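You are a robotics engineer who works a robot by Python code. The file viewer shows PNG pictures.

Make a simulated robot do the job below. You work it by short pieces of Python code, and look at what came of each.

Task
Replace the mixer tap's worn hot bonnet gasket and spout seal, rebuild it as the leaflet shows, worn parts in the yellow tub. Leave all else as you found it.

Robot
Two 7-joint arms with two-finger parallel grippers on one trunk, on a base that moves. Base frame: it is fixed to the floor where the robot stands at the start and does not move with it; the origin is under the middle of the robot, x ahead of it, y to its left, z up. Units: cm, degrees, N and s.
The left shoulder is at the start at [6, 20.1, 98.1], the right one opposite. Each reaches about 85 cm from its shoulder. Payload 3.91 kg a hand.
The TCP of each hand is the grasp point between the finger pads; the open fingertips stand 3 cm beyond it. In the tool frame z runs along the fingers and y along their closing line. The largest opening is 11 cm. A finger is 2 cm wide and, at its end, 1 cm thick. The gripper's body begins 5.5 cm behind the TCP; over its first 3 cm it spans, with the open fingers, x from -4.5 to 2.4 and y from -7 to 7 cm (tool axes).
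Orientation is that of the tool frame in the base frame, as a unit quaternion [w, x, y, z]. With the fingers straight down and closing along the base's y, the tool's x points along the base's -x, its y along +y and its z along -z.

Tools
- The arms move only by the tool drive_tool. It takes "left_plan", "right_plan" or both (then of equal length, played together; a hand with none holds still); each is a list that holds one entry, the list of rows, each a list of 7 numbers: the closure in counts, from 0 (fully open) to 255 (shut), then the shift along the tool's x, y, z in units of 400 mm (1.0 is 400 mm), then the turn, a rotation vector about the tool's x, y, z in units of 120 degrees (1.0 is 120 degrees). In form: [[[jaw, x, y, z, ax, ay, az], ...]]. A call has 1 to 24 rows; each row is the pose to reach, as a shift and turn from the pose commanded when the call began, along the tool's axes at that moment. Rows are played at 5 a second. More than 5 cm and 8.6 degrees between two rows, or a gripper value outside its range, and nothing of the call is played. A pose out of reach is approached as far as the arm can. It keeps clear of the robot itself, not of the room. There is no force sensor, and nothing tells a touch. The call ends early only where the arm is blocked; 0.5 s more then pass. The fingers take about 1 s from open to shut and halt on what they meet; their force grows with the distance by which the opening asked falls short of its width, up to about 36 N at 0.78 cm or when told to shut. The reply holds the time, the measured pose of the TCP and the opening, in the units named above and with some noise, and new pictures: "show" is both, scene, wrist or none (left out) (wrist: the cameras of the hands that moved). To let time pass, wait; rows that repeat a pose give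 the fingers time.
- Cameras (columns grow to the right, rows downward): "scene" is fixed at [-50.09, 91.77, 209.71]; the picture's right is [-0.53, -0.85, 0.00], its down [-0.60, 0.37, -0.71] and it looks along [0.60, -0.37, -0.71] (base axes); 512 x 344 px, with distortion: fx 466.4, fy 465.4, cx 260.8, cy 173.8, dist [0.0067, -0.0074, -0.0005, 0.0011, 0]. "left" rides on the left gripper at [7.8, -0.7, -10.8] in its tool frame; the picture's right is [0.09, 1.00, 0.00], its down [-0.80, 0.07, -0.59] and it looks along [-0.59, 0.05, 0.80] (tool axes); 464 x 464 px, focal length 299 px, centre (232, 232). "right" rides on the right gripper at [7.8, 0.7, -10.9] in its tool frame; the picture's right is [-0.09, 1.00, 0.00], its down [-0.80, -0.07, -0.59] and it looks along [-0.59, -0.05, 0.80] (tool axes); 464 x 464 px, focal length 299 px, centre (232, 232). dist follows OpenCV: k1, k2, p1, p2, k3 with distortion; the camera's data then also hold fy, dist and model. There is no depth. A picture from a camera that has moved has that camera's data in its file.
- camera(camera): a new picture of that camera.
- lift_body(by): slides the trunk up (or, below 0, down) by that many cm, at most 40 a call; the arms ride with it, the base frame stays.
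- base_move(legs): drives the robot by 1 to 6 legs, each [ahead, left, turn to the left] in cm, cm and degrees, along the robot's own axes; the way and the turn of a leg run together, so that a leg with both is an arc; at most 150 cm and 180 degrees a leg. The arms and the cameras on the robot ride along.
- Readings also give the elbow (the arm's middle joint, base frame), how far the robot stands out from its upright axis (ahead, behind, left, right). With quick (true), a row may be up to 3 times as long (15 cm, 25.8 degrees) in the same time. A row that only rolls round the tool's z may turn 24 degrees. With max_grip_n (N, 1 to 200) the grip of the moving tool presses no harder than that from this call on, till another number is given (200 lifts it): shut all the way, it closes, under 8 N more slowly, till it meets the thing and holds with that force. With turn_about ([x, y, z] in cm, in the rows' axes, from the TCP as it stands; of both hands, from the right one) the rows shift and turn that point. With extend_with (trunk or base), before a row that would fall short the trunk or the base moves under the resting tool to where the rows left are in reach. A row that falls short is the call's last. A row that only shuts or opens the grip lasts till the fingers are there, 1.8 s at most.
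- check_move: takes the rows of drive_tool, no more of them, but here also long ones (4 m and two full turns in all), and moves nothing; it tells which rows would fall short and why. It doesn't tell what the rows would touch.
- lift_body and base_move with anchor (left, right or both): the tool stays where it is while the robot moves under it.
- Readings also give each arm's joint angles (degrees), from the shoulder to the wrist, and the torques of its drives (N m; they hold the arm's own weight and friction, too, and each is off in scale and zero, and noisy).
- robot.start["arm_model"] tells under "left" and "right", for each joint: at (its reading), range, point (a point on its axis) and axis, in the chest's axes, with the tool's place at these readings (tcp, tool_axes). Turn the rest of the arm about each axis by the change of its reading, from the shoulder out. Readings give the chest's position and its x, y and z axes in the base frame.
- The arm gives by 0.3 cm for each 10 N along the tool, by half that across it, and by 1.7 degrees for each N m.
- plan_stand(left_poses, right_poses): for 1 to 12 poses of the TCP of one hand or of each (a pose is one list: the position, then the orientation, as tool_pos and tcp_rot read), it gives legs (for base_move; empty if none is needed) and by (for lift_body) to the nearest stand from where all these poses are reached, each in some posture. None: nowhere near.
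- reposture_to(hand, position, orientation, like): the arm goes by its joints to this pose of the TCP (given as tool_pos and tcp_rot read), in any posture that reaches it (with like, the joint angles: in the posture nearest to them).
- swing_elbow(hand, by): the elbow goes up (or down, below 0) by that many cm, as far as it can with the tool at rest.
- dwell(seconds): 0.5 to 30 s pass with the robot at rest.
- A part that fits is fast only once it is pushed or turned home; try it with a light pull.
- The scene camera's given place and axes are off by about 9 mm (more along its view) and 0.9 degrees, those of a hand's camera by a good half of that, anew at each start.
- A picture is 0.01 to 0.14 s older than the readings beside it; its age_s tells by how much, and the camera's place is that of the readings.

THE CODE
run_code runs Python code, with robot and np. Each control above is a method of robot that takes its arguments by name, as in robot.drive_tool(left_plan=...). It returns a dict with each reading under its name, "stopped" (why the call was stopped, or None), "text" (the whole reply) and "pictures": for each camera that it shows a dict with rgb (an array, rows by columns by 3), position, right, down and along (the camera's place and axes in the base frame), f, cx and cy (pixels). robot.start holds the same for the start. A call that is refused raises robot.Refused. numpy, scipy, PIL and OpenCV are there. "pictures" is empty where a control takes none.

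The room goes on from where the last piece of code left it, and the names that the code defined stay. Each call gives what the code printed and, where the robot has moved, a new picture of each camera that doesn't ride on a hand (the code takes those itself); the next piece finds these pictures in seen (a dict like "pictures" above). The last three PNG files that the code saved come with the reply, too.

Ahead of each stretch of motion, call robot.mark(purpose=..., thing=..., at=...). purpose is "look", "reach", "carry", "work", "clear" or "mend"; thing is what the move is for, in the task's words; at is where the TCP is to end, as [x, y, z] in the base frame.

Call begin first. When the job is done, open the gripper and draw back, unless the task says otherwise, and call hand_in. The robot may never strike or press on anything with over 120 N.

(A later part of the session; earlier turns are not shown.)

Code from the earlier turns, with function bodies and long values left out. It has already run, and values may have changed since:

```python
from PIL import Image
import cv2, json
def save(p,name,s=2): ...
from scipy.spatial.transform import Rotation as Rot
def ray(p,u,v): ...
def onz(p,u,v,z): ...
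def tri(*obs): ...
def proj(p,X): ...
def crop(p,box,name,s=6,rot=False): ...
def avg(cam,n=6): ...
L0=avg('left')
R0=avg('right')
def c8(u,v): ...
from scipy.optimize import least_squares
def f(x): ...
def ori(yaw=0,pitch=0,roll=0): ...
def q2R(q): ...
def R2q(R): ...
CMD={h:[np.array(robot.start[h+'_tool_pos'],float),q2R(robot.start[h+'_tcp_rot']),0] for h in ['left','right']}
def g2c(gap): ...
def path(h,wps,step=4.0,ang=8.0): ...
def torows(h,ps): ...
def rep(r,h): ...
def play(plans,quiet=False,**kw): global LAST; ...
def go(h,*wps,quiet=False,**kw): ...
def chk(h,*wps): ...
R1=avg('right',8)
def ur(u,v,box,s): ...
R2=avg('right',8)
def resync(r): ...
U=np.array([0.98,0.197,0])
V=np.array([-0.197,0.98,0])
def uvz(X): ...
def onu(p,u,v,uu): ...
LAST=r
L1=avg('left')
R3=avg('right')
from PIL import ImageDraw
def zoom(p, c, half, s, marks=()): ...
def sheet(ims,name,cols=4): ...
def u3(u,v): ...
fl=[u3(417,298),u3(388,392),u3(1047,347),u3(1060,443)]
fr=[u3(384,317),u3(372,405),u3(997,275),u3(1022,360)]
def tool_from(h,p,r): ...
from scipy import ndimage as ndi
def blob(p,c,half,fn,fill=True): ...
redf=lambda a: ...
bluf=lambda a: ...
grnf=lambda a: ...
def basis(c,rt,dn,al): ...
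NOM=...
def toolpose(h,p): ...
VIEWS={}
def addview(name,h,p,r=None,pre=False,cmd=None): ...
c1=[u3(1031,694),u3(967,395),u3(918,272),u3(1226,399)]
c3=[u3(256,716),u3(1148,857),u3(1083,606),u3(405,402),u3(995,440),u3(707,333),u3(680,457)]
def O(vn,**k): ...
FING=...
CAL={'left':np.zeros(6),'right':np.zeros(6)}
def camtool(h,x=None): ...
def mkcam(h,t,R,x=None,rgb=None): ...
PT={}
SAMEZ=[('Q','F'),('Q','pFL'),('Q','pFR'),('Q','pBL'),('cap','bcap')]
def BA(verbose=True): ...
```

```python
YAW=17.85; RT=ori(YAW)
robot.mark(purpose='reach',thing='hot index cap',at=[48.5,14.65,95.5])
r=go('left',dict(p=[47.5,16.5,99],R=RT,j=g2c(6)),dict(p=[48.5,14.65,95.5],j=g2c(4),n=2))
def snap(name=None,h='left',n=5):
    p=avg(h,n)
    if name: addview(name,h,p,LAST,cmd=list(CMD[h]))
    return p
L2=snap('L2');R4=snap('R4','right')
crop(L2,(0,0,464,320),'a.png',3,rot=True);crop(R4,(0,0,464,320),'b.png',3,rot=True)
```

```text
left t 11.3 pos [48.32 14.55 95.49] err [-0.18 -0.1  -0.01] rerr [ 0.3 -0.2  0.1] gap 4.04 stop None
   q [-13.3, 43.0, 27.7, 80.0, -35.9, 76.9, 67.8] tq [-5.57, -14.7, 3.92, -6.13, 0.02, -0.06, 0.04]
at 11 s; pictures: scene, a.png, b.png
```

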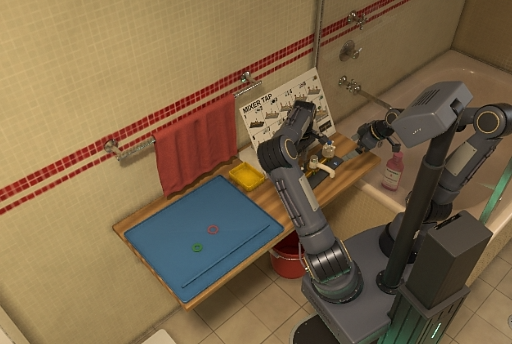

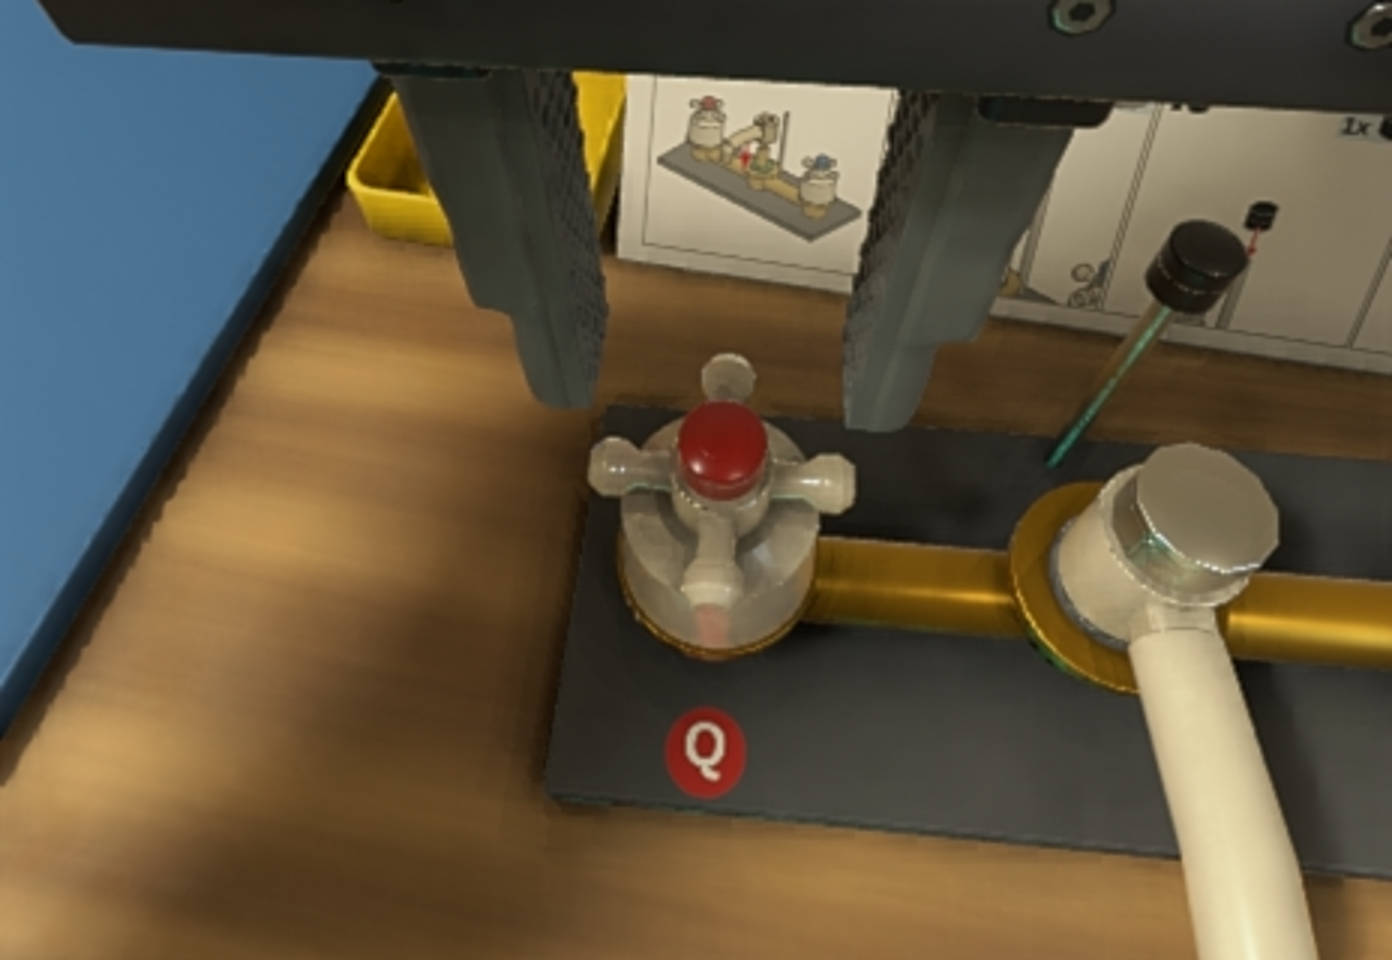

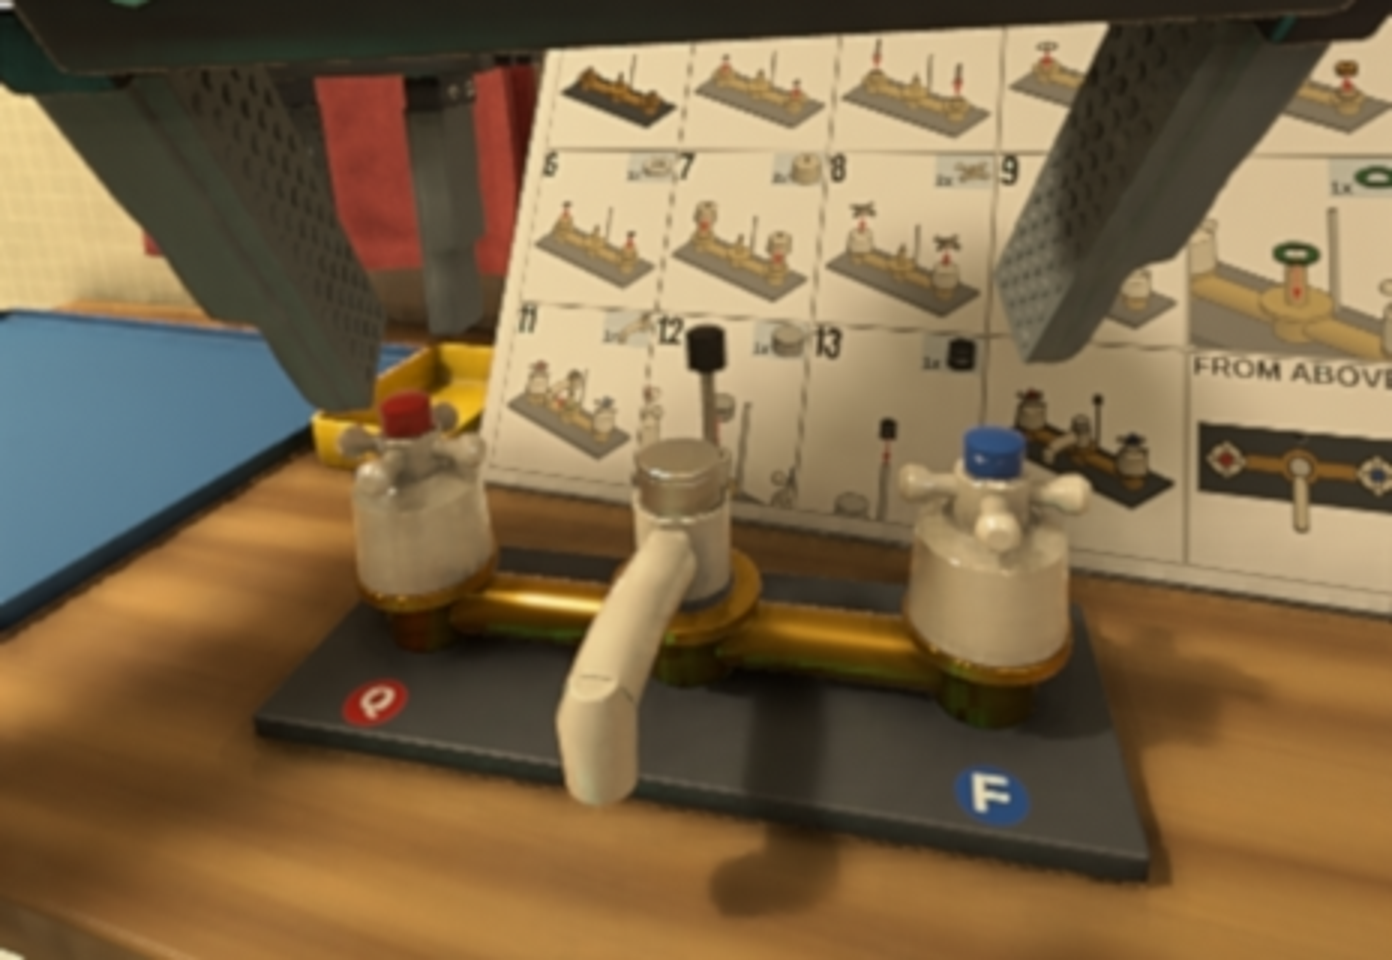

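```python
del VIEWS['R4']
m,e=blob(L2,u3(706,752),20,redf);print(m,e);O('L2',Q=m)
c2=[u3(549,795),u3(605,406),u3(616,258),u3(723,439),u3(1207,250),u3(1207,510),u3(607,312),u3(590,405),u3(843,330),u3(846,427)]
sheet([zoom(L2,m,18 if i!=5 else 30,10 if i!=5 else 6,[m]) for i,m in enumerate(c2)]+[zoom(R3,u3(492,478),18,10,[u3(492,478)])],'a.png')
```

```text
[228.68757121  68.89741516] (26.3, 29.4, 179)
at 11 s; pictures: a.png
```

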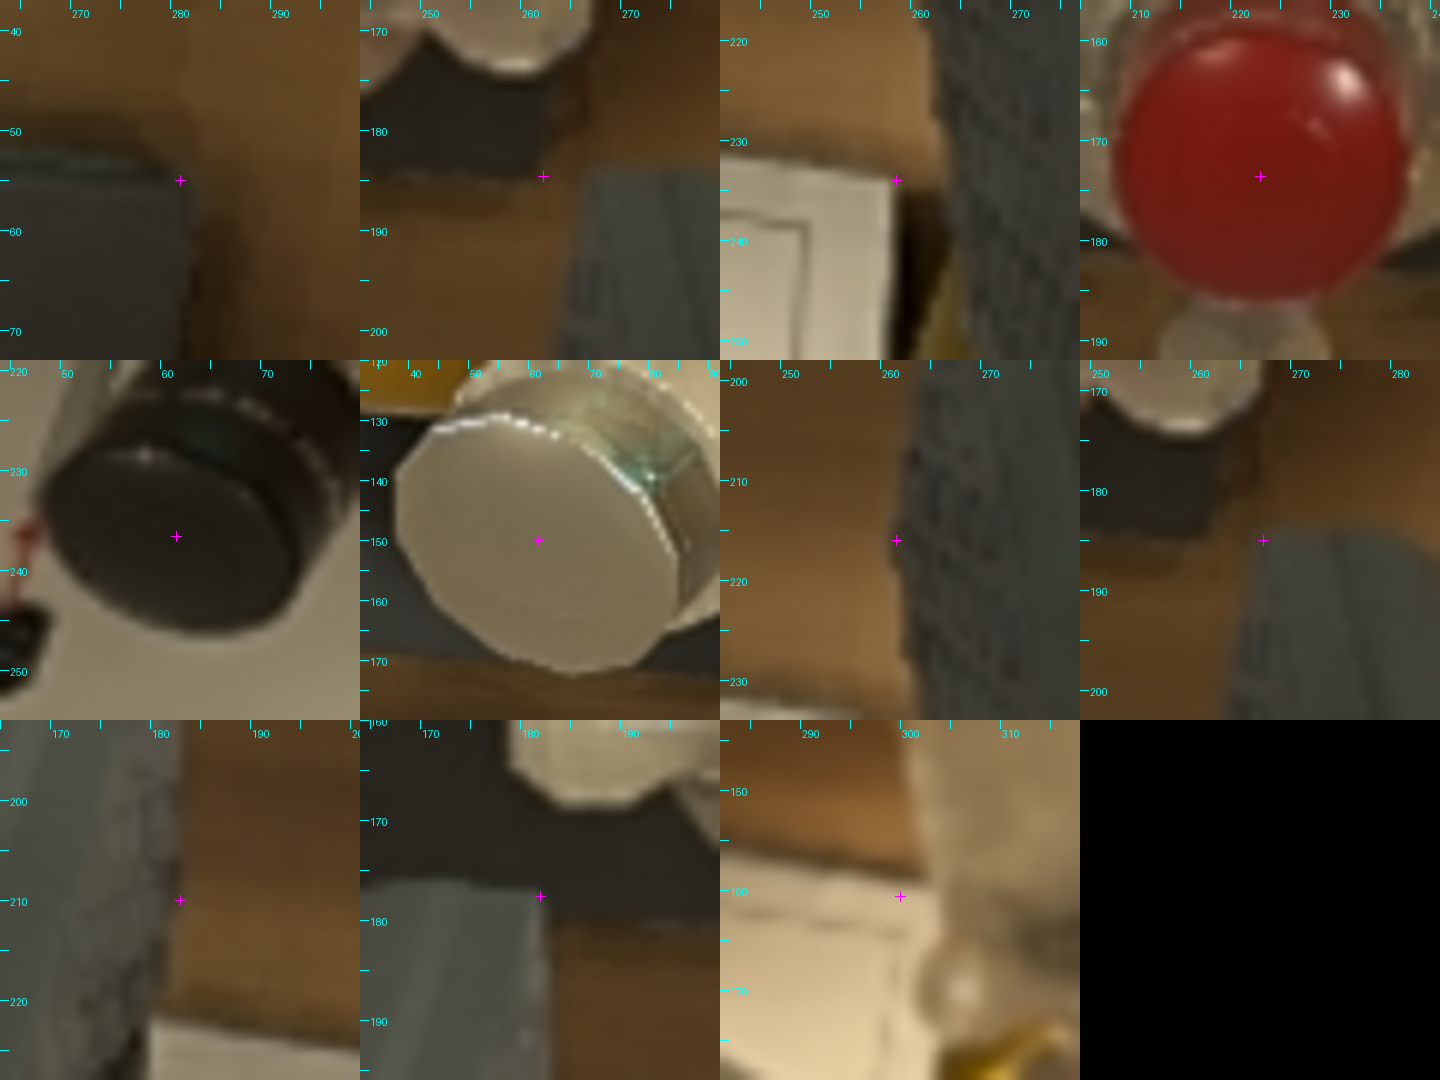

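```python
O('L2',pFL=(281.5,55.3),pBL=(261.7,185),lBL=(258.5,234),cap=(223,172.8),knob=(61,236.8),scap=(61,150.5))
FING['left']+=[((1,2.01),(266.7,184.5)),((1,-2.01),(182.2,177.2))]
PT.pop('scap');PT.pop('lBL')
BA()
def circ(c,z,r,n=48):
    a=np.linspace(0,2*np.pi,n+1); return np.c_[c[0]+r*np.cos(a),c[1]+r*np.sin(a),np.full(n+1,z)]
def over(cam,c,half,s,curves=(),rot=True):
    x0,y0=int(round(c[0]))-half,int(round(c[1]))-half
    im=Image.fromarray(cam['rgb']).crop((x0,y0,x0+2*half,y0+2*half)).resize((2*half*s,2*half*s),Image.BICUBIC)
    d=ImageDraw.Draw(im); cols=[(0,255,255),(255,0,255),(0,255,0),(255,255,0),(255,128,0),(255,255,255),(0,128,255)]
    for i,cv in enumerate(curves):
        q=np.array([proj(cam,X) for X in cv]); q=(q-[x0,y0])*s
        for k in range(0,len(q)): d.ellipse([q[k,0]-1,q[k,1]-1,q[k,0]+1,q[k,1]+1],fill=cols[i%7])
    return im.rotate(180) if rot else im
H=PT['cap'][:2].copy();zc=PT['cap'][2]
cvs=[circ(H,zc,0.88),circ(H,zc-1.0,0.88),circ(H,zc-3.3,2.25),circ(H,zc-6.1,2.3),circ(H,zc-6.2,2.5)]
sheet([over(VIEWS[v]['cam'],proj(VIEWS[v]['cam'],[*H,86]),hf,s,cvs) for v,hf,s in [('L2',60,6),('R3',45,8)]],'a.png',2)
Cc=PT['bcap'][:2]
cvs=[circ(Cc,zc,0.88),circ(Cc,zc-1.0,0.88),circ(Cc,zc-3.3,2.25),circ(Cc,zc-6.1,2.3),circ(Cc,zc-6.2,2.5)]
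sheet([over(VIEWS['R3']['cam'],proj(VIEWS['R3']['cam'],[*Cc,86]),50,10,cvs)],'b.png',1)
```

```text
cost 22.9 cal [-0.17  0.52  0.46  0.14 -0.03  0.16] [ 0.49  0.07  0.41  0.2  -0.17 -0.51] base [-0.27  0.1   0.08] finger [0.93 2.92]
sd [0.08 0.1  0.11 0.29 0.32 0.2  0.07 0.07 0.1  0.22 0.28 0.16 0.12 0.16
 0.15 0.01 0.09]
F [50.7  -5.63 80.28] [0.18 0.1  0.18]
Q [44.52 13.23 80.28] [0.1  0.1  0.18]
bcap [54.7  -4.37 89.4 ] [0.28 0.1  0.15]
cap [48.52 14.58 89.4 ] [0.09 0.07 0.14]
g13 [66.28  6.9  87.83] [0.22 0.15 0.19]
g14 [67.9  -0.89 87.85] [0.23 0.13 0.19]
g15 [69.58 -8.75 87.9 ] [0.27 0.13 0.2 ]
g4 [ 76.1    0.82 102.97] [0.37 0.17 0.15]
g8 [70.31  7.69 95.51] [0.26 0.16 0.16]
g9 [ 7.209e+01 -3.000e-02  9.549e+01] [0.29 0.14 0.16]
green [40.   60.06 81.74] [65.28  7.32 75.4 ]
knob [55.94  6.56 90.78] [0.13 0.08 0.13]
lBL [58.18 22.43 79.52] [0.23 0.15 0.29]
pBL [52.37 19.87 80.28] [0.15 0.13 0.18]
pFL [42.19 16.54 80.25] [0.1  0.1  0.18]
pFR [50.66 -9.63 80.27] [0.19 0.12 0.18]
red [46.6  52.11 79.08] [0.18 0.25 0.3 ]
scap [51.55  5.11 88.13] [0.11 0.08 0.14]
{'leftf12.0': [-1.3, -0.6], 'leftf1-2.0': [1.2, 0.2], 'L1pFL': [-0.9, 0.1]}
at 11 s; pictures: a.png, b.png
```

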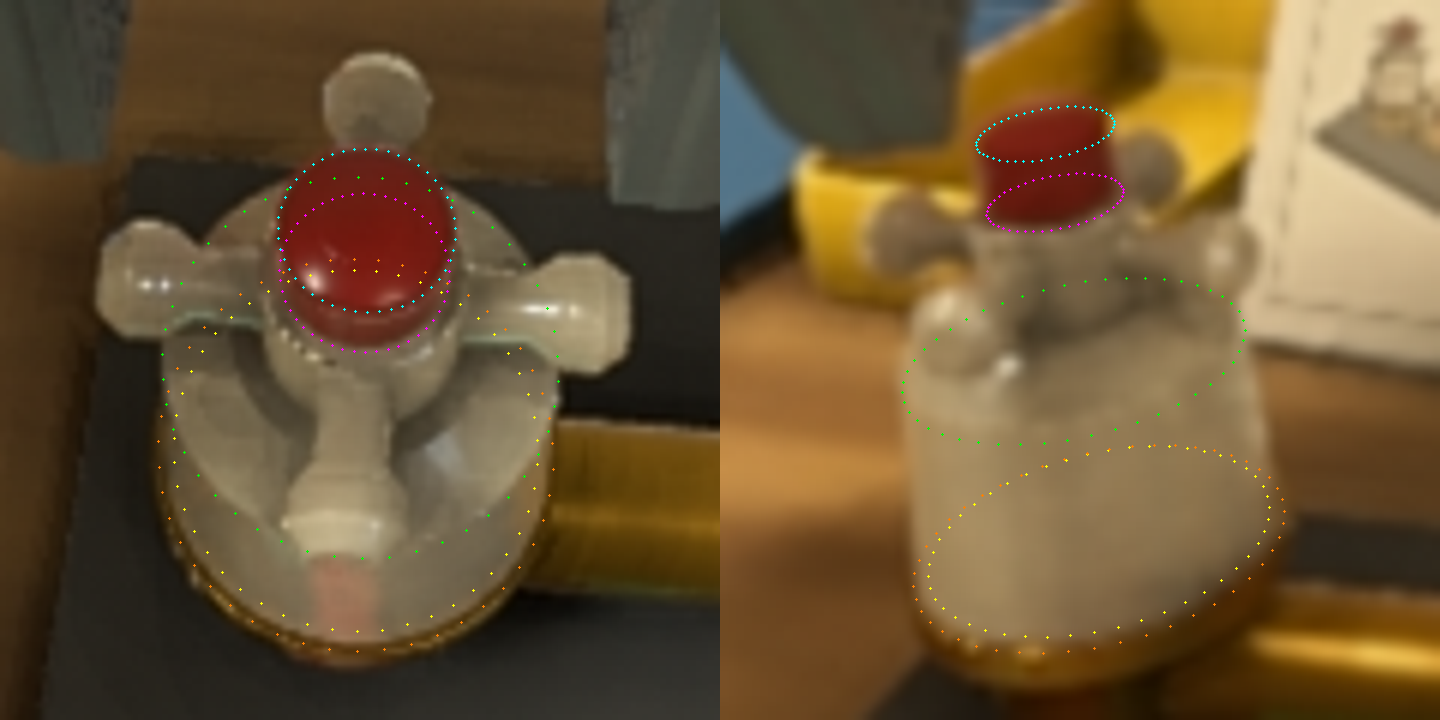

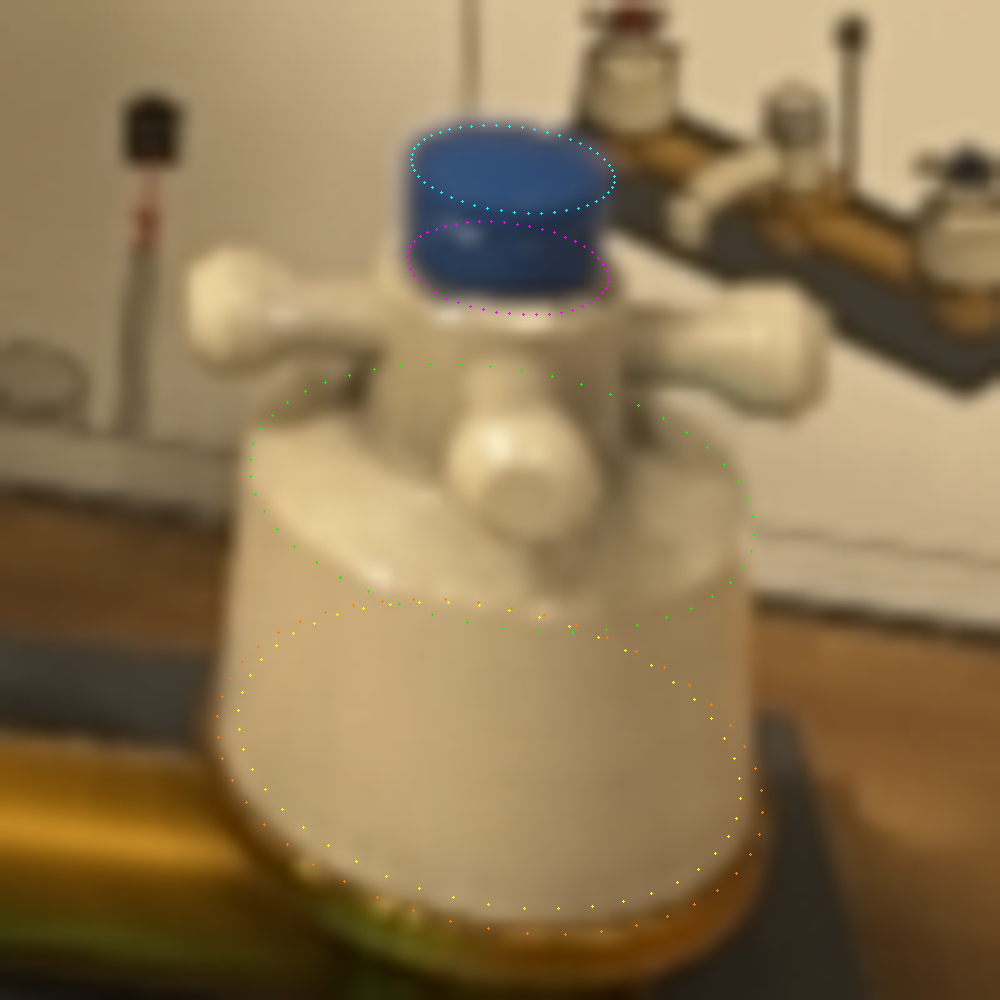

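```python
for v in ['L1','L2']:
    w=VIEWS[v]; print(v,(w['fit'][0]-w['cmd'][0]).round(2),(w['fit'][1]*w['cmd'][1].inv()).as_rotvec(degrees=True).round(2))
c=VIEWS['L1']['cam']
for n,m in dict(trayFR=(548,862),trayR=(665,90),ridge=(495,665),ridgeL=(5,622),tubFL=(697,232),tubFR=(905,238),tubBL=(712,80),tubBR=(893,92)).items():
    print(n,uvz(onz(c,*u3(*m),82.5 if n[:3]=='tub' else 80.2)))
def rebase(h,vs):
    dR=Rot.concatenate([VIEWS[v]['fit'][1]*VIEWS[v]['cmd'][1].inv() for v in vs]).mean()
    pc=np.array([VIEWS[v]['cmd'][0] for v in vs]); pf=np.array([VIEWS[v]['fit'][0] for v in vs])
    t=pf.mean(0)-dR.apply(pc.mean(0))
    CMD[h][0]=dR.apply(CMD[h][0])+t; CMD[h][1]=dR*CMD[h][1]
rebase('left',['L1','L2']);print(CMD['left'][0])
H=PT['cap'][:2].copy()
robot.mark(purpose='reach',thing='hot index cap',at=[*H,91.7])
r=go('left',dict(p=[*H,92.6],R=RT,j=g2c(3.0),n=2),dict(p=[*H,91.7],n=1))
def view2(name='a.png',z=None,c=None,curvesL=(),hl=60,hr=45,tag=None):
    global LP,RP
    c=H if c is None else c
    LP=avg('left',4);RP=avg('right',4)
    if tag: IMG[tag]=(LP,RP,list(CMD['left']),dict(LAST))
    cl=mkcam('left',CMD['left'][0],CMD['left'][1],rgb=LP['rgb']); cr=dict(VIEWS['R3']['cam'],rgb=RP['rgb'])
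    X=[*c,z]
    sheet([over(cl,proj(cl,X),hl,360//hl,curvesL),over(cr,proj(cr,X),hr,360//hr,curvesL)],name,2)
IMG={}
view2(z=88.5,curvesL=[circ(H,89.4,0.88)],tag='cap_open')
```

```text
L1 [-0.18 -0.08 -0.  ] [ 0.4   0.07 -0.22]
L2 [-0.17 -0.05 -0.02] [ 0.3  -0.03  0.08]
trayFR [38.87 22.63 80.2 ]
trayR [71.38 22.65 80.2 ]
ridge [43.99 25.32 80.2 ]
ridgeL [43.95 41.93 80.2 ]
tubFL [60.58 20.12 82.5 ]
tubFR [60.95 11.65 82.5 ]
tubBL [69.75 20.18 82.5 ]
tubBR [69.6  11.74 82.5 ]
[48.31561985 14.59735476 95.45193088]
left t 12.3 pos [48.55 14.62 91.62] err [ 0.03  0.04 -0.08] rerr [-0.1  0.1  0.1] gap 3.02 stop None
   q [-11.4, 46.0, 27.7, 82.6, -38.1, 72.1, 69.0] tq [-6.3, -15.05, 3.87, -5.66, 0.0, -0.01, 0.1]
at 12 s; pictures: scene, a.png
```

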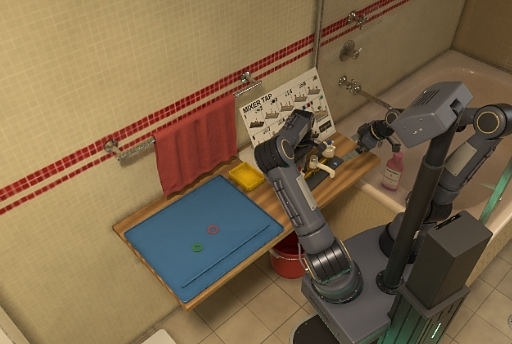

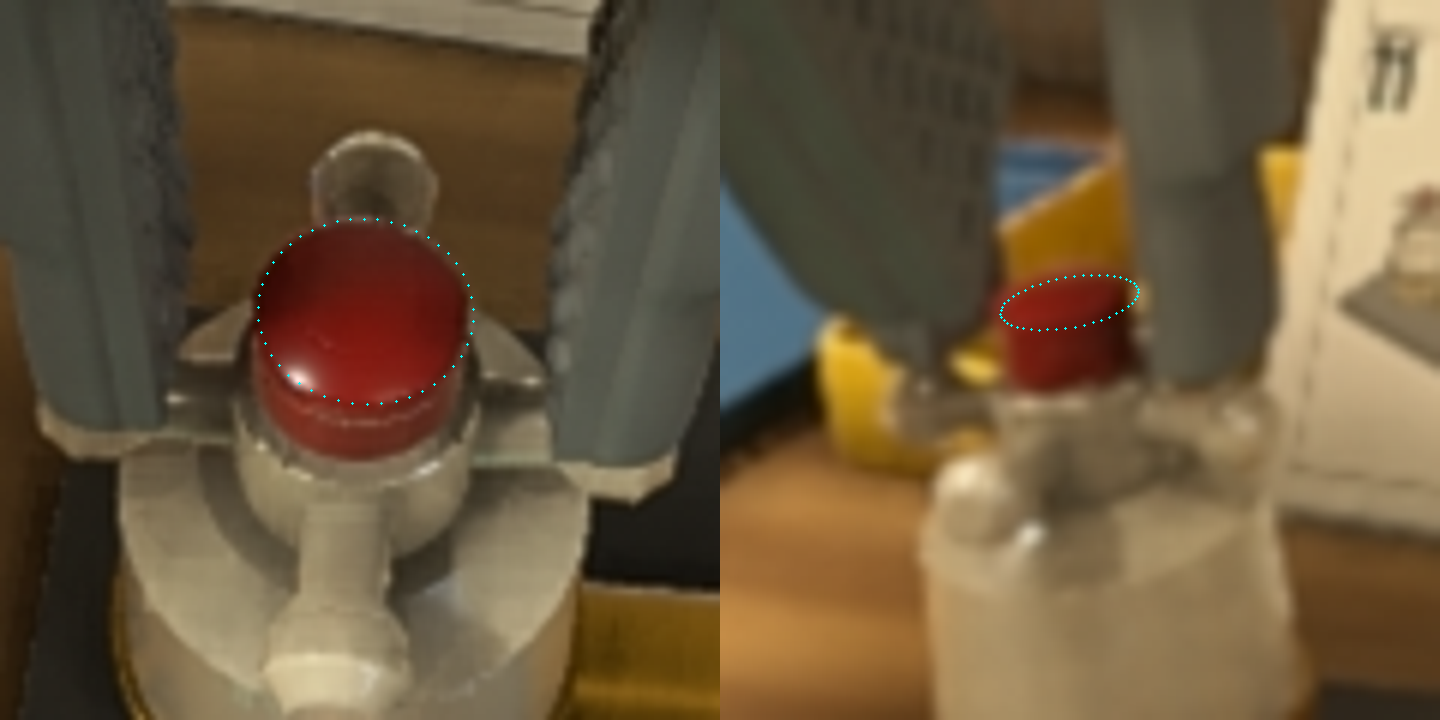

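```python
robot.mark(purpose='work',thing='hot index cap',at=[*H,94.5])
r=go('left',dict(j=255,n=1),max_grip_n=25)
view2('a.png',z=88.5,tag='cap_grip')
r=go('left',dict(p=[*H,92.7],n=3),dict(p=[*H,94.5],n=2))
view2('b.png',z=89.5,tag='cap_up')
```

```text
left t 13.7 pos [48.57 14.7  91.61] err [ 0.05  0.12 -0.09] rerr [-0.5 -0.1  0.2] gap 1.74 stop None
   q [-11.3, 45.7, 27.8, 82.9, -38.1, 71.7, 69.1] tq [-5.82, -14.06, 3.64, -5.45, 0.03, 0.06, 0.08]
left t 15.1 pos [48.62 14.55 94.51] err [ 0.1  -0.03  0.01] rerr [-0.5 -0.1  0.2] gap 1.74 stop None
   q [-12.2, 43.9, 28.3, 80.4, -36.5, 75.6, 67.9] tq [-6.34, -14.45, 3.78, -6.05, 0.06, 0.11, 0.06]
at 15 s; pictures: scene, a.png, b.png
```

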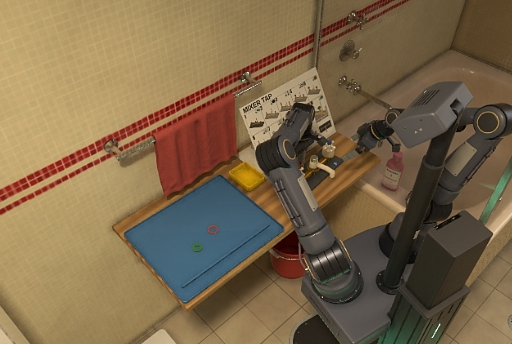

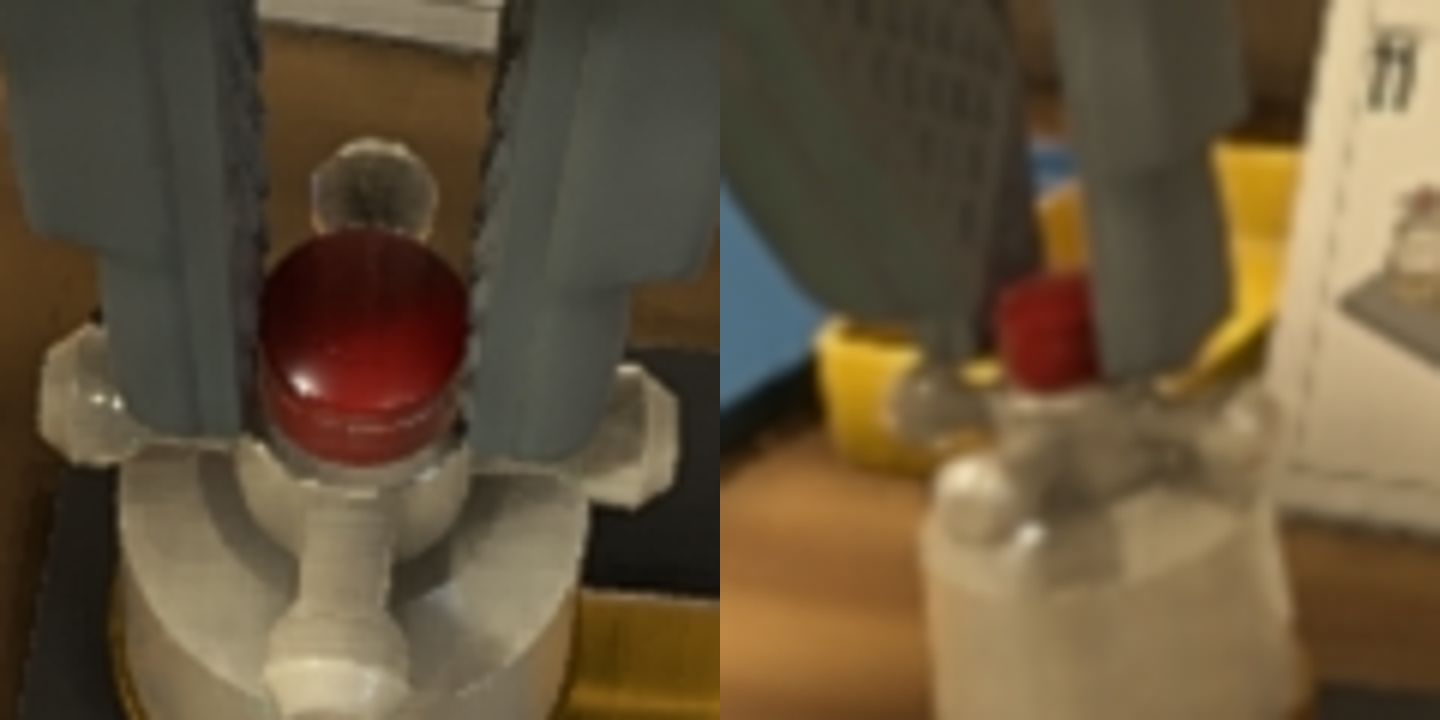

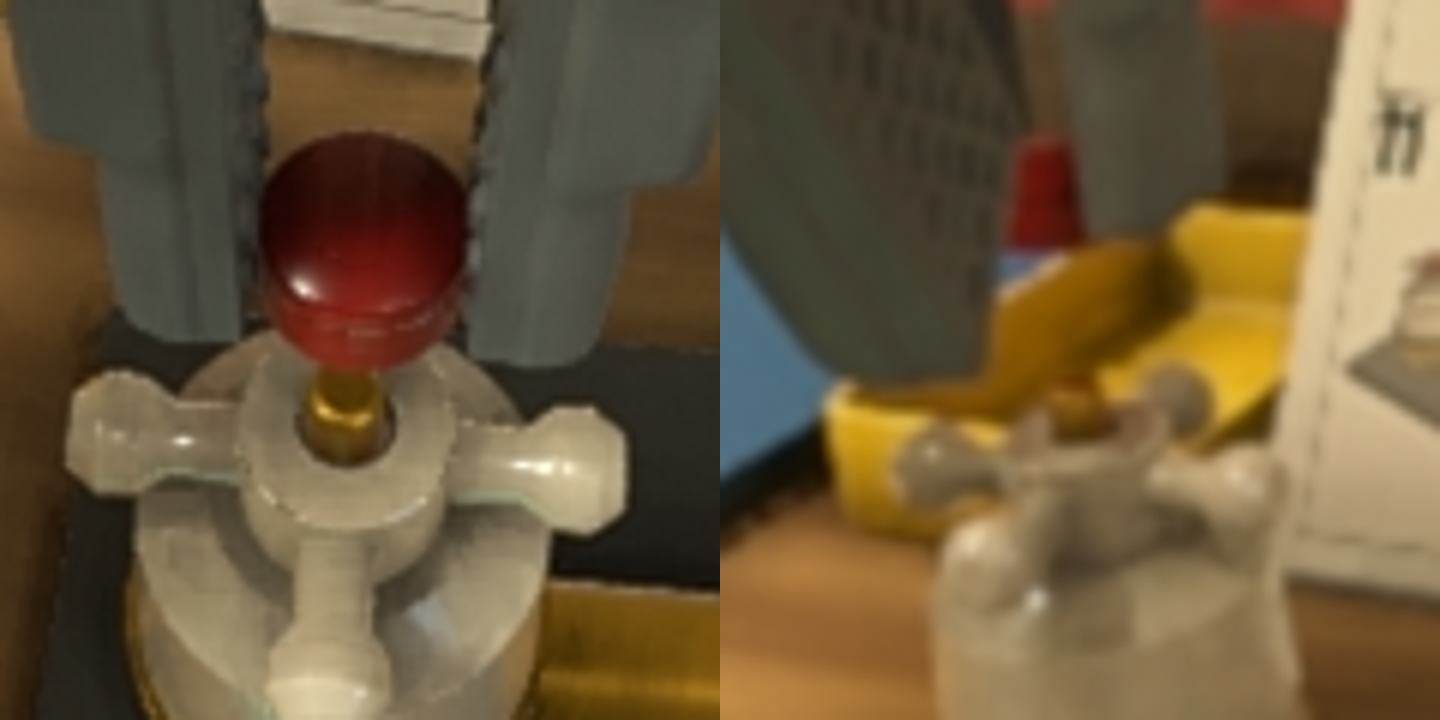

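```python
def B2(u,v): return (U*u+V*v)[:2]
GR={'cap':dict(z=91.7,R=RT,xy=H.copy())}
SLOT={'cap':B2(60,29.5),'handle':B2(54.5,29),'shroud':B2(48.7,28.7)}
robot.mark(purpose='carry',thing='hot index cap',at=[*SLOT['cap'],83])
r=go('left',dict(p=[*SLOT['cap'],90]))
L3=snap('L3')
crop(L3,(0,0,464,320),'a.png',3,rot=True)
```

```text
left t 17.6 pos [53.16 40.66 90.  ] err [ 0.17 -0.07  0.  ] rerr [-0.2 -0.   0.1] gap 1.74 stop None
   q [18.7, 36.6, 25.6, 82.4, -37.5, 69.4, 35.8] tq [-6.27, -15.71, 3.7, -5.31, -0.02, 0.02, 0.12]
at 18 s; pictures: scene, a.png
```

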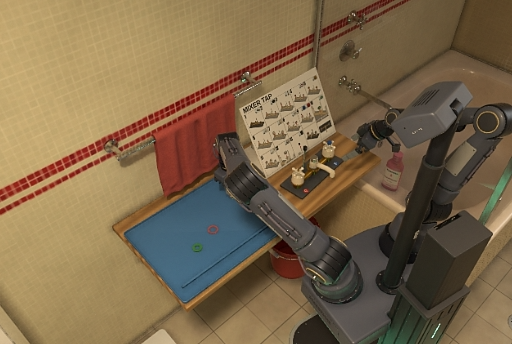

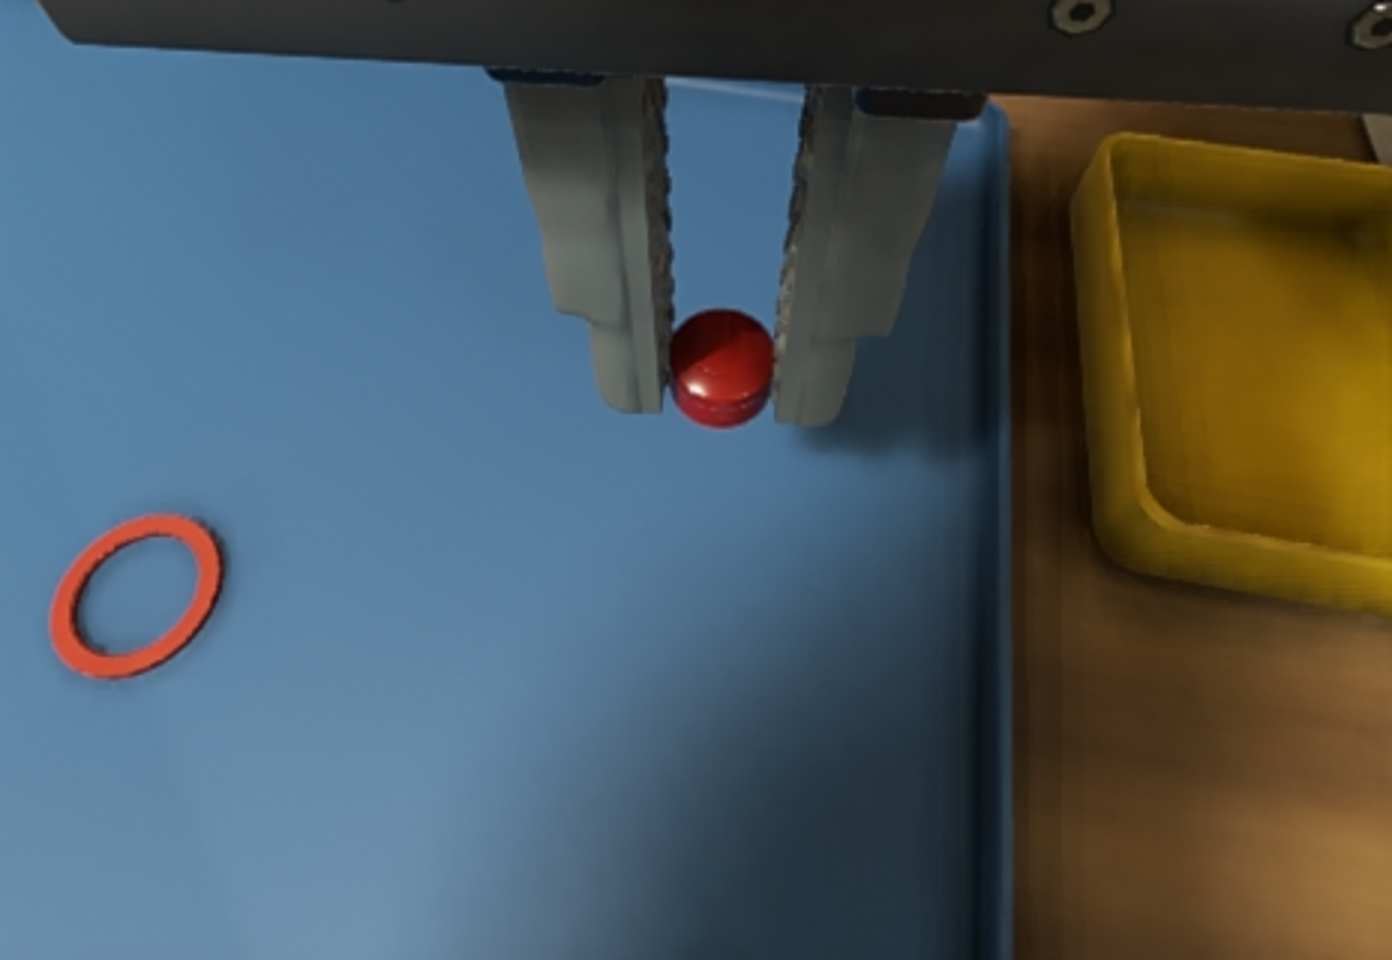

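```python
def contours(rgb,c,half,fn,thr=None):
    x0,y0=max(0,int(c[0])-half),max(0,int(c[1])-half)
    a=rgb[y0:y0+2*half,x0:x0+2*half].astype(np.float32)
    s=6; g=cv2.resize(fn(a).astype(np.float32),None,fx=s,fy=s,interpolation=cv2.INTER_CUBIC)
    if thr is None: thr=(np.percentile(g,30)+np.percentile(g,97))/2
    m=g>thr
    lab,n=ndi.label(m); sz=ndi.sum(m,lab,range(1,n+1)); m=lab==(1+np.argmax(sz))
    cs,_=cv2.findContours(m.astype(np.uint8),cv2.RETR_CCOMP,cv2.CHAIN_APPROX_NONE)
    cs=sorted(cs,key=lambda c:-cv2.contourArea(c))
    return [(c[::3,0,:]+.5)/s+[x0,y0] for c in cs[:2]]
def fitcirc(cam,pts,z):
    Q=np.array([onz(cam,u,v,z)[:2] for u,v in pts])
    s=least_squares(lambda x:np.linalg.norm(Q-x[:2],axis=1)-x[2],[*Q.mean(0),1],loss='soft_l1',f_scale=0.02)
    return s.x,np.std(s.fun)
VIEWS['L3']['cam']=mkcam('left',VIEWS['L3']['t'],VIEWS['L3']['R'],rgb=L3['rgb'])
for vn,c,hf in [('L0',(187,272),18),('L1',u3(176,335),24),('L3',u3(136,597),38)]:
    cam=VIEWS[vn]['cam']; cs=contours(cam['rgb'],c,hf,lambda a:a[...,0])
    f=[fitcirc(cam,q,79.7) for q in cs]; print(vn,[(x.round(2),round(e,3)) for x,e in f])
    O(vn,red=proj(cam,[*(f[0][0][:2]+f[1][0][:2])/2,79.7]))
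O('L3',tubBL=u3(1116,137));O('L1',tubBL=u3(712,78))
del VIEWS['L1']['obs']['tubBL'],VIEWS['L3']['obs']['tubBL']
BA()
for z in [79.2,79.5,79.8]:
    print(z,[[fitcirc(VIEWS[vn]['cam'],q,z)[0].round(2) for q in contours(VIEWS[vn]['cam']['rgb'],c,hf,lambda a:a[...,0])] for vn,c,hf in [('L0',(187,272),18),('L1',u3(176,335),24),('L3',u3(136,597),38)]])
crop(L3,(380,85,464,160),'a.png',12,rot=True)
```

```text
L0 [(array([46.13, 52.2 ,  1.88]), np.float64(0.037)), (array([46.14, 52.2 ,  1.24]), np.float64(0.03))]
L1 [(array([46.42, 51.7 ,  1.79]), np.float64(0.018)), (array([46.41, 51.67,  1.3 ]), np.float64(0.028))]
L3 [(array([46.67, 51.94,  1.77]), np.float64(0.009)), (array([46.66, 51.92,  1.35]), np.float64(0.013))]
cost 23.1 cal [-0.16  0.48  0.47  0.04 -0.1   0.11] [ 0.49  0.07  0.41  0.21 -0.17 -0.51] base [-0.26  0.12  0.08] finger [0.93 2.92]
sd [0.08 0.08 0.11 0.25 0.3  0.18 0.07 0.07 0.1  0.22 0.27 0.16 0.12 0.16
 0.15 0.01 0.09]
F [50.74 -5.62 80.24] [0.17 0.1  0.17]
Q [44.54 13.27 80.24] [0.1  0.08 0.16]
bcap [54.73 -4.36 89.39] [0.27 0.1  0.15]
cap [48.54 14.6  89.39] [0.09 0.07 0.14]
g13 [66.3   6.91 87.82] [0.22 0.15 0.19]
g14 [67.92 -0.88 87.85] [0.23 0.13 0.19]
g15 [69.6  -8.74 87.89] [0.27 0.13 0.2 ]
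g4 [ 76.12   0.83 102.97] [0.37 0.17 0.15]
g8 [70.33  7.7  95.5 ] [0.26 0.16 0.16]
g9 [ 7.211e+01 -2.000e-02  9.548e+01] [0.29 0.14 0.16]
green [40.03 60.14 81.78] [65.36  7.53 75.3 ]
knob [55.97  6.58 90.76] [0.12 0.08 0.13]
lBL [58.21 22.48 79.52] [0.22 0.11 0.28]
pBL [52.41 19.92 80.25] [0.14 0.1  0.17]
pFL [42.21 16.58 80.22] [0.09 0.09 0.17]
pFR [50.7  -9.63 80.24] [0.18 0.12 0.17]
red [46.66 52.24 79.21] [0.11 0.2  0.27]
scap [51.57  5.13 88.11] [0.1  0.08 0.13]
{'leftf12.0': [-1.2, -0.6], 'leftf1-2.0': [1.3, 0.2], 'L1pFL': [-0.9, 0.0]}
79.2 [[array([46.69, 52.23,  1.91]), array([46.7 , 52.23,  1.25])], [array([46.65, 52.24,  1.83]), array([46.64, 52.21,  1.33])], [array([46.67, 52.26,  1.81]), array([46.66, 52.25,  1.38])]]
79.5 [[array([46.4 , 52.27,  1.89]), array([46.41, 52.27,  1.24])], [array([46.53, 51.98,  1.81]), array([46.52, 51.96,  1.32])], [array([46.66, 52.06,  1.78]), array([46.65, 52.04,  1.36])]]
79.8 [[array([46.1 , 52.3 ,  1.88]), array([46.11, 52.31,  1.23])], [array([46.4 , 51.73,  1.79]), array([46.39, 51.7 ,  1.3 ])], [array([46.65, 51.86,  1.76]), array([46.64, 51.84,  1.34])]]
at 18 s; pictures: a.png
```

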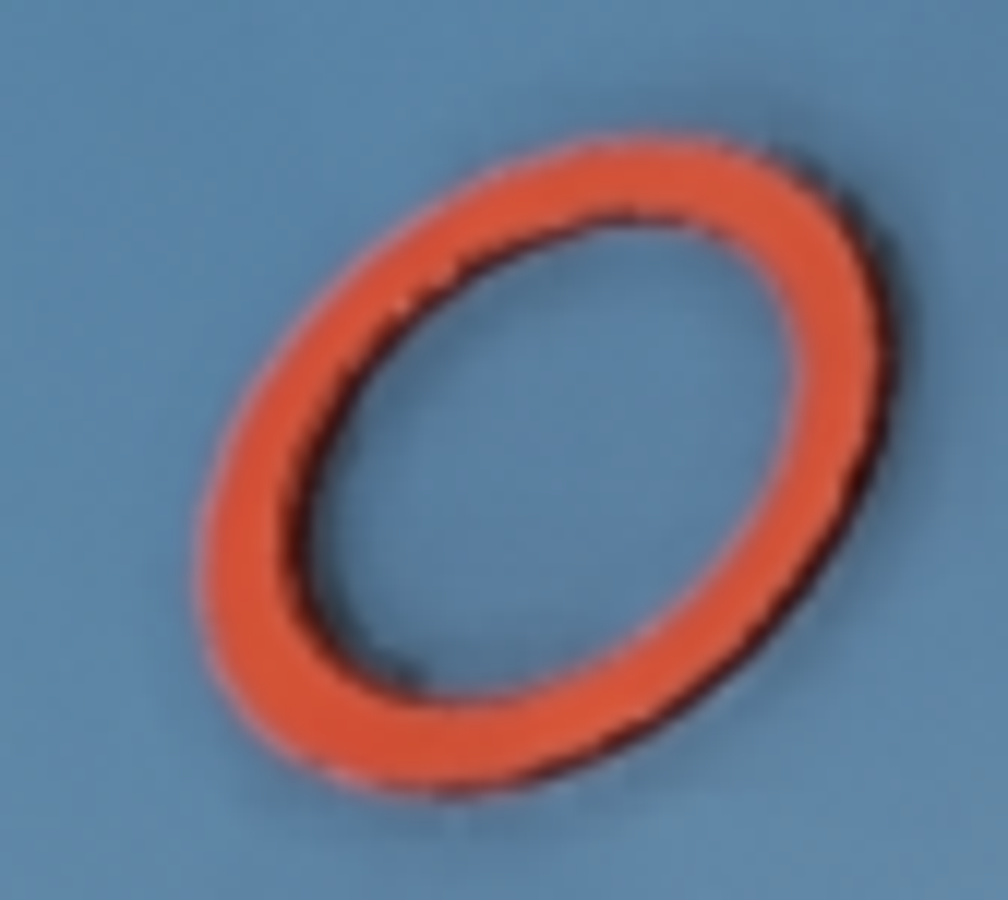

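```python
r=go('left',dict(p=[*SLOT['cap'],84.2],n=2),dict(p=[*SLOT['cap'],83.2],n=2),dict(p=[*SLOT['cap'],82.7],n=2))
L4=snap('L4');print(VIEWS['L4']['t'])
crop(L4,(0,0,464,320),'a.png',3,rot=True)
```

```text
left t 19.1 pos [53.09 40.69 82.69] err [ 0.1  -0.04 -0.01] rerr [-0.2 -0.   0.1] gap 1.74 stop None
   q [19.5, 42.6, 21.9, 85.9, -40.9, 59.7, 38.0] tq [-6.45, -15.33, 3.44, -3.89, 0.11, 0.02, 0.12]
[53.08427454 40.61224582 82.70160837]
at 19 s; pictures: scene, a.png
```

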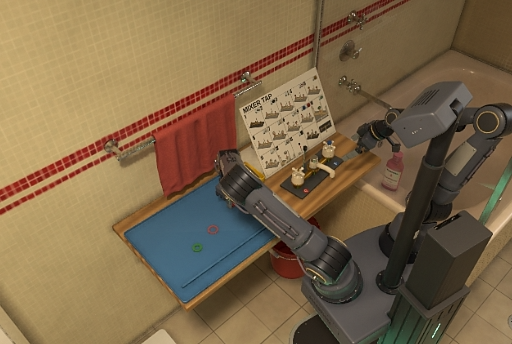

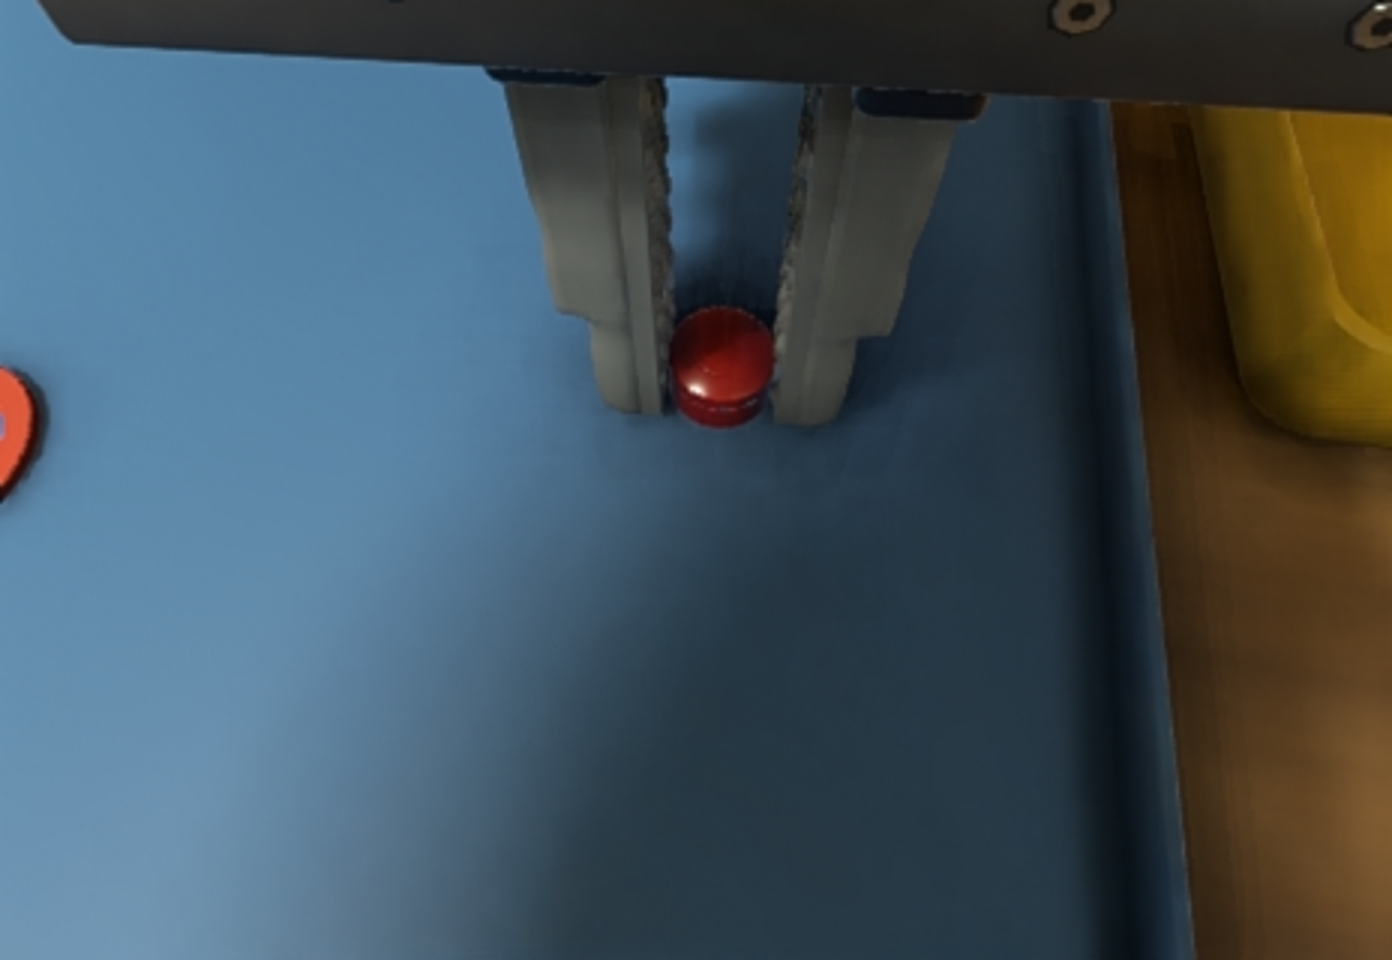

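```python
def shift(a,b,box,fn=lambda x:x.mean(2)):
    x0,y0,x1,y1=box
    A=fn(a.astype(np.float32)).astype(np.float32);Bq=fn(b.astype(np.float32)).astype(np.float32)
    M=np.float32([[1,0,x0],[0,1,y0]])
    cc,M=cv2.findTransformECC(A[y0:y1,x0:x1].copy(),Bq,M,cv2.MOTION_TRANSLATION,(3,100,1e-5),None,1)
    return (M[:,2]-[x0,y0]).round(2),round(cc,3)
for n,p in [('grip',IMG['cap_grip'][0]),('up',IMG['cap_up'][0]),('L4',L4)]:
    print(n,shift(L3['rgb'],p['rgb'],(203,174,245,222),redf))
AM=robot.start['arm_model']
def fk(h,q):
    m=AM[h]; R=Rot.identity(); t=np.zeros(3); Ps=[];Ax=[];Fr=[]
    for i in range(7):
        p=np.array(m['point'][i]);a=np.array(m['axis'][i])
        Ps.append(R.apply(p)+t);Ax.append(R.apply(a))
        Ri=Rot.from_rotvec(a/np.linalg.norm(a)*(q[i]-m['at'][i]),degrees=True)
        t=t+R.apply(p-Ri.apply(p)); R=R*Ri
    return np.array(Ps),np.array(Ax),R.apply(m['tcp'])+t,R
def feats(h,q):
    Ps,Ax,tcp,R=fk(h,q); z=np.array([0,0,1.])
    J=lambda X,n:np.array([np.cross(Ax[i],X-Ps[i])@z/100 if i<n else 0 for i in range(7)])
    return J(Ps[3],3),J(Ps[5],5),J(tcp,7)
TQ=[([39.3,-6.0,-21.4,85.6,-11.9,82.4,-61.2],[-1.54,-8.3,1.26,-7.04]),([38.3,-6.8,-20.4,87.0,-12.7,82.4,-58.7],[-1.86,-8.73,1.65,-6.81]),
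([1.8,18.3,31.3,98.3,-27.8,78.1,49.1],[-4.41,-10.45,3.07,-6.15]),([-13.3,43.0,27.7,80.0,-35.9,76.9,67.8],[-5.57,-14.7,3.92,-6.13]),
([-11.4,46.0,27.7,82.6,-38.1,72.1,69.0],[-6.3,-15.05,3.87,-5.66]),([-12.2,43.9,28.3,80.4,-36.5,75.6,67.9],[-6.34,-14.45,3.78,-6.05]),([18.7,36.6,25.6,82.4,-37.5,69.4,35.8],[-6.27,-15.71,3.7,-5.31])]
def fittq():
    global GM
    def r_(x):
        o=[]
        for q,tq in TQ:
            e,w,t=feats('left',q); o.append(((x[0]*e+x[1]*w+x[2]*t)[:4]*x[3:7]+x[7:11]-tq[:4])/0.25)
        return np.r_[np.concatenate(o),(x[3:7]-1)/0.05,x[7:11]/0.4,(x[2]-3)/3]
    s=least_squares(r_,[20,20,3,1,1,1,1,0,0,0,0]);GM=s.x;return s
s=fittq();print(GM.round(2),s.cost)
def force(r):
    q=r['left_joint angles'];tq=np.array(r['left_joint torques'][:4]);x=GM
    e,w,t=feats('left',q); d=tq-((x[0]*e+x[1]*w+x[2]*t)[:4]*x[3:7]+x[7:11])
    return round(float(-(t[:4]@d)/(t[:4]@t[:4])),1),d.round(2)
for q,tq in TQ: print(force({'left_joint angles':q,'left_joint torques':tq}))
print('now',force(LAST))
cam=mkcam('left',VIEWS['L4']['t'],VIEWS['L4']['R'],rgb=L4['rgb'])
pts=contours(L4['rgb'],(440,178),30,lambda a:a[...,0],150)[0]; pts=pts[pts[:,0]<461.5]
for z in [79.2,79.5,79.8,80.1]:
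    x,_=fitcirc(VIEWS['L3']['cam'],contours(L3['rgb'],u3(136,597),38,lambda a:a[...,0])[0],z)
    d=np.linalg.norm(np.array([onz(cam,*m,z)[:2] for m in pts])-x[:2],axis=1)-x[2];print(z,np.median(d).round(3),d.std().round(3))
```

```text
grip (array([ 0.3 , -0.65]), 0.809)
up (array([ 0.92, -4.7 ]), 0.707)
L4 (array([0.21, 0.74]), 0.971)
[22.17 20.32  2.94  1.03  1.01  0.97  0.99 -0.79 -0.27 -0.12 -0.14] 14.458077554790474
(0.7, array([ 0.04,  0.33, -0.05,  0.07]))
(-0.3, array([-0.26, -0.34,  0.24,  0.27]))
(-0.2, array([ 0.06, -0.3 ,  0.06,  0.22]))
(-0.0, array([ 0.43,  0.04,  0.12, -0.3 ]))
(-0.1, array([-0.16,  0.03, -0.12, -0.15]))
(0.3, array([-0.28,  0.43, -0.12, -0.31]))
(-0.3, array([-0.13, -0.3 , -0.17,  0.16]))
now (1.8, array([-0.12,  0.6 , -0.43,  0.93]))
79.2 -0.132 0.029
79.5 -0.064 0.008
79.8 -0.005 0.032
80.1 0.059 0.058
at 19 s; pictures: none, as the robot has not moved
```

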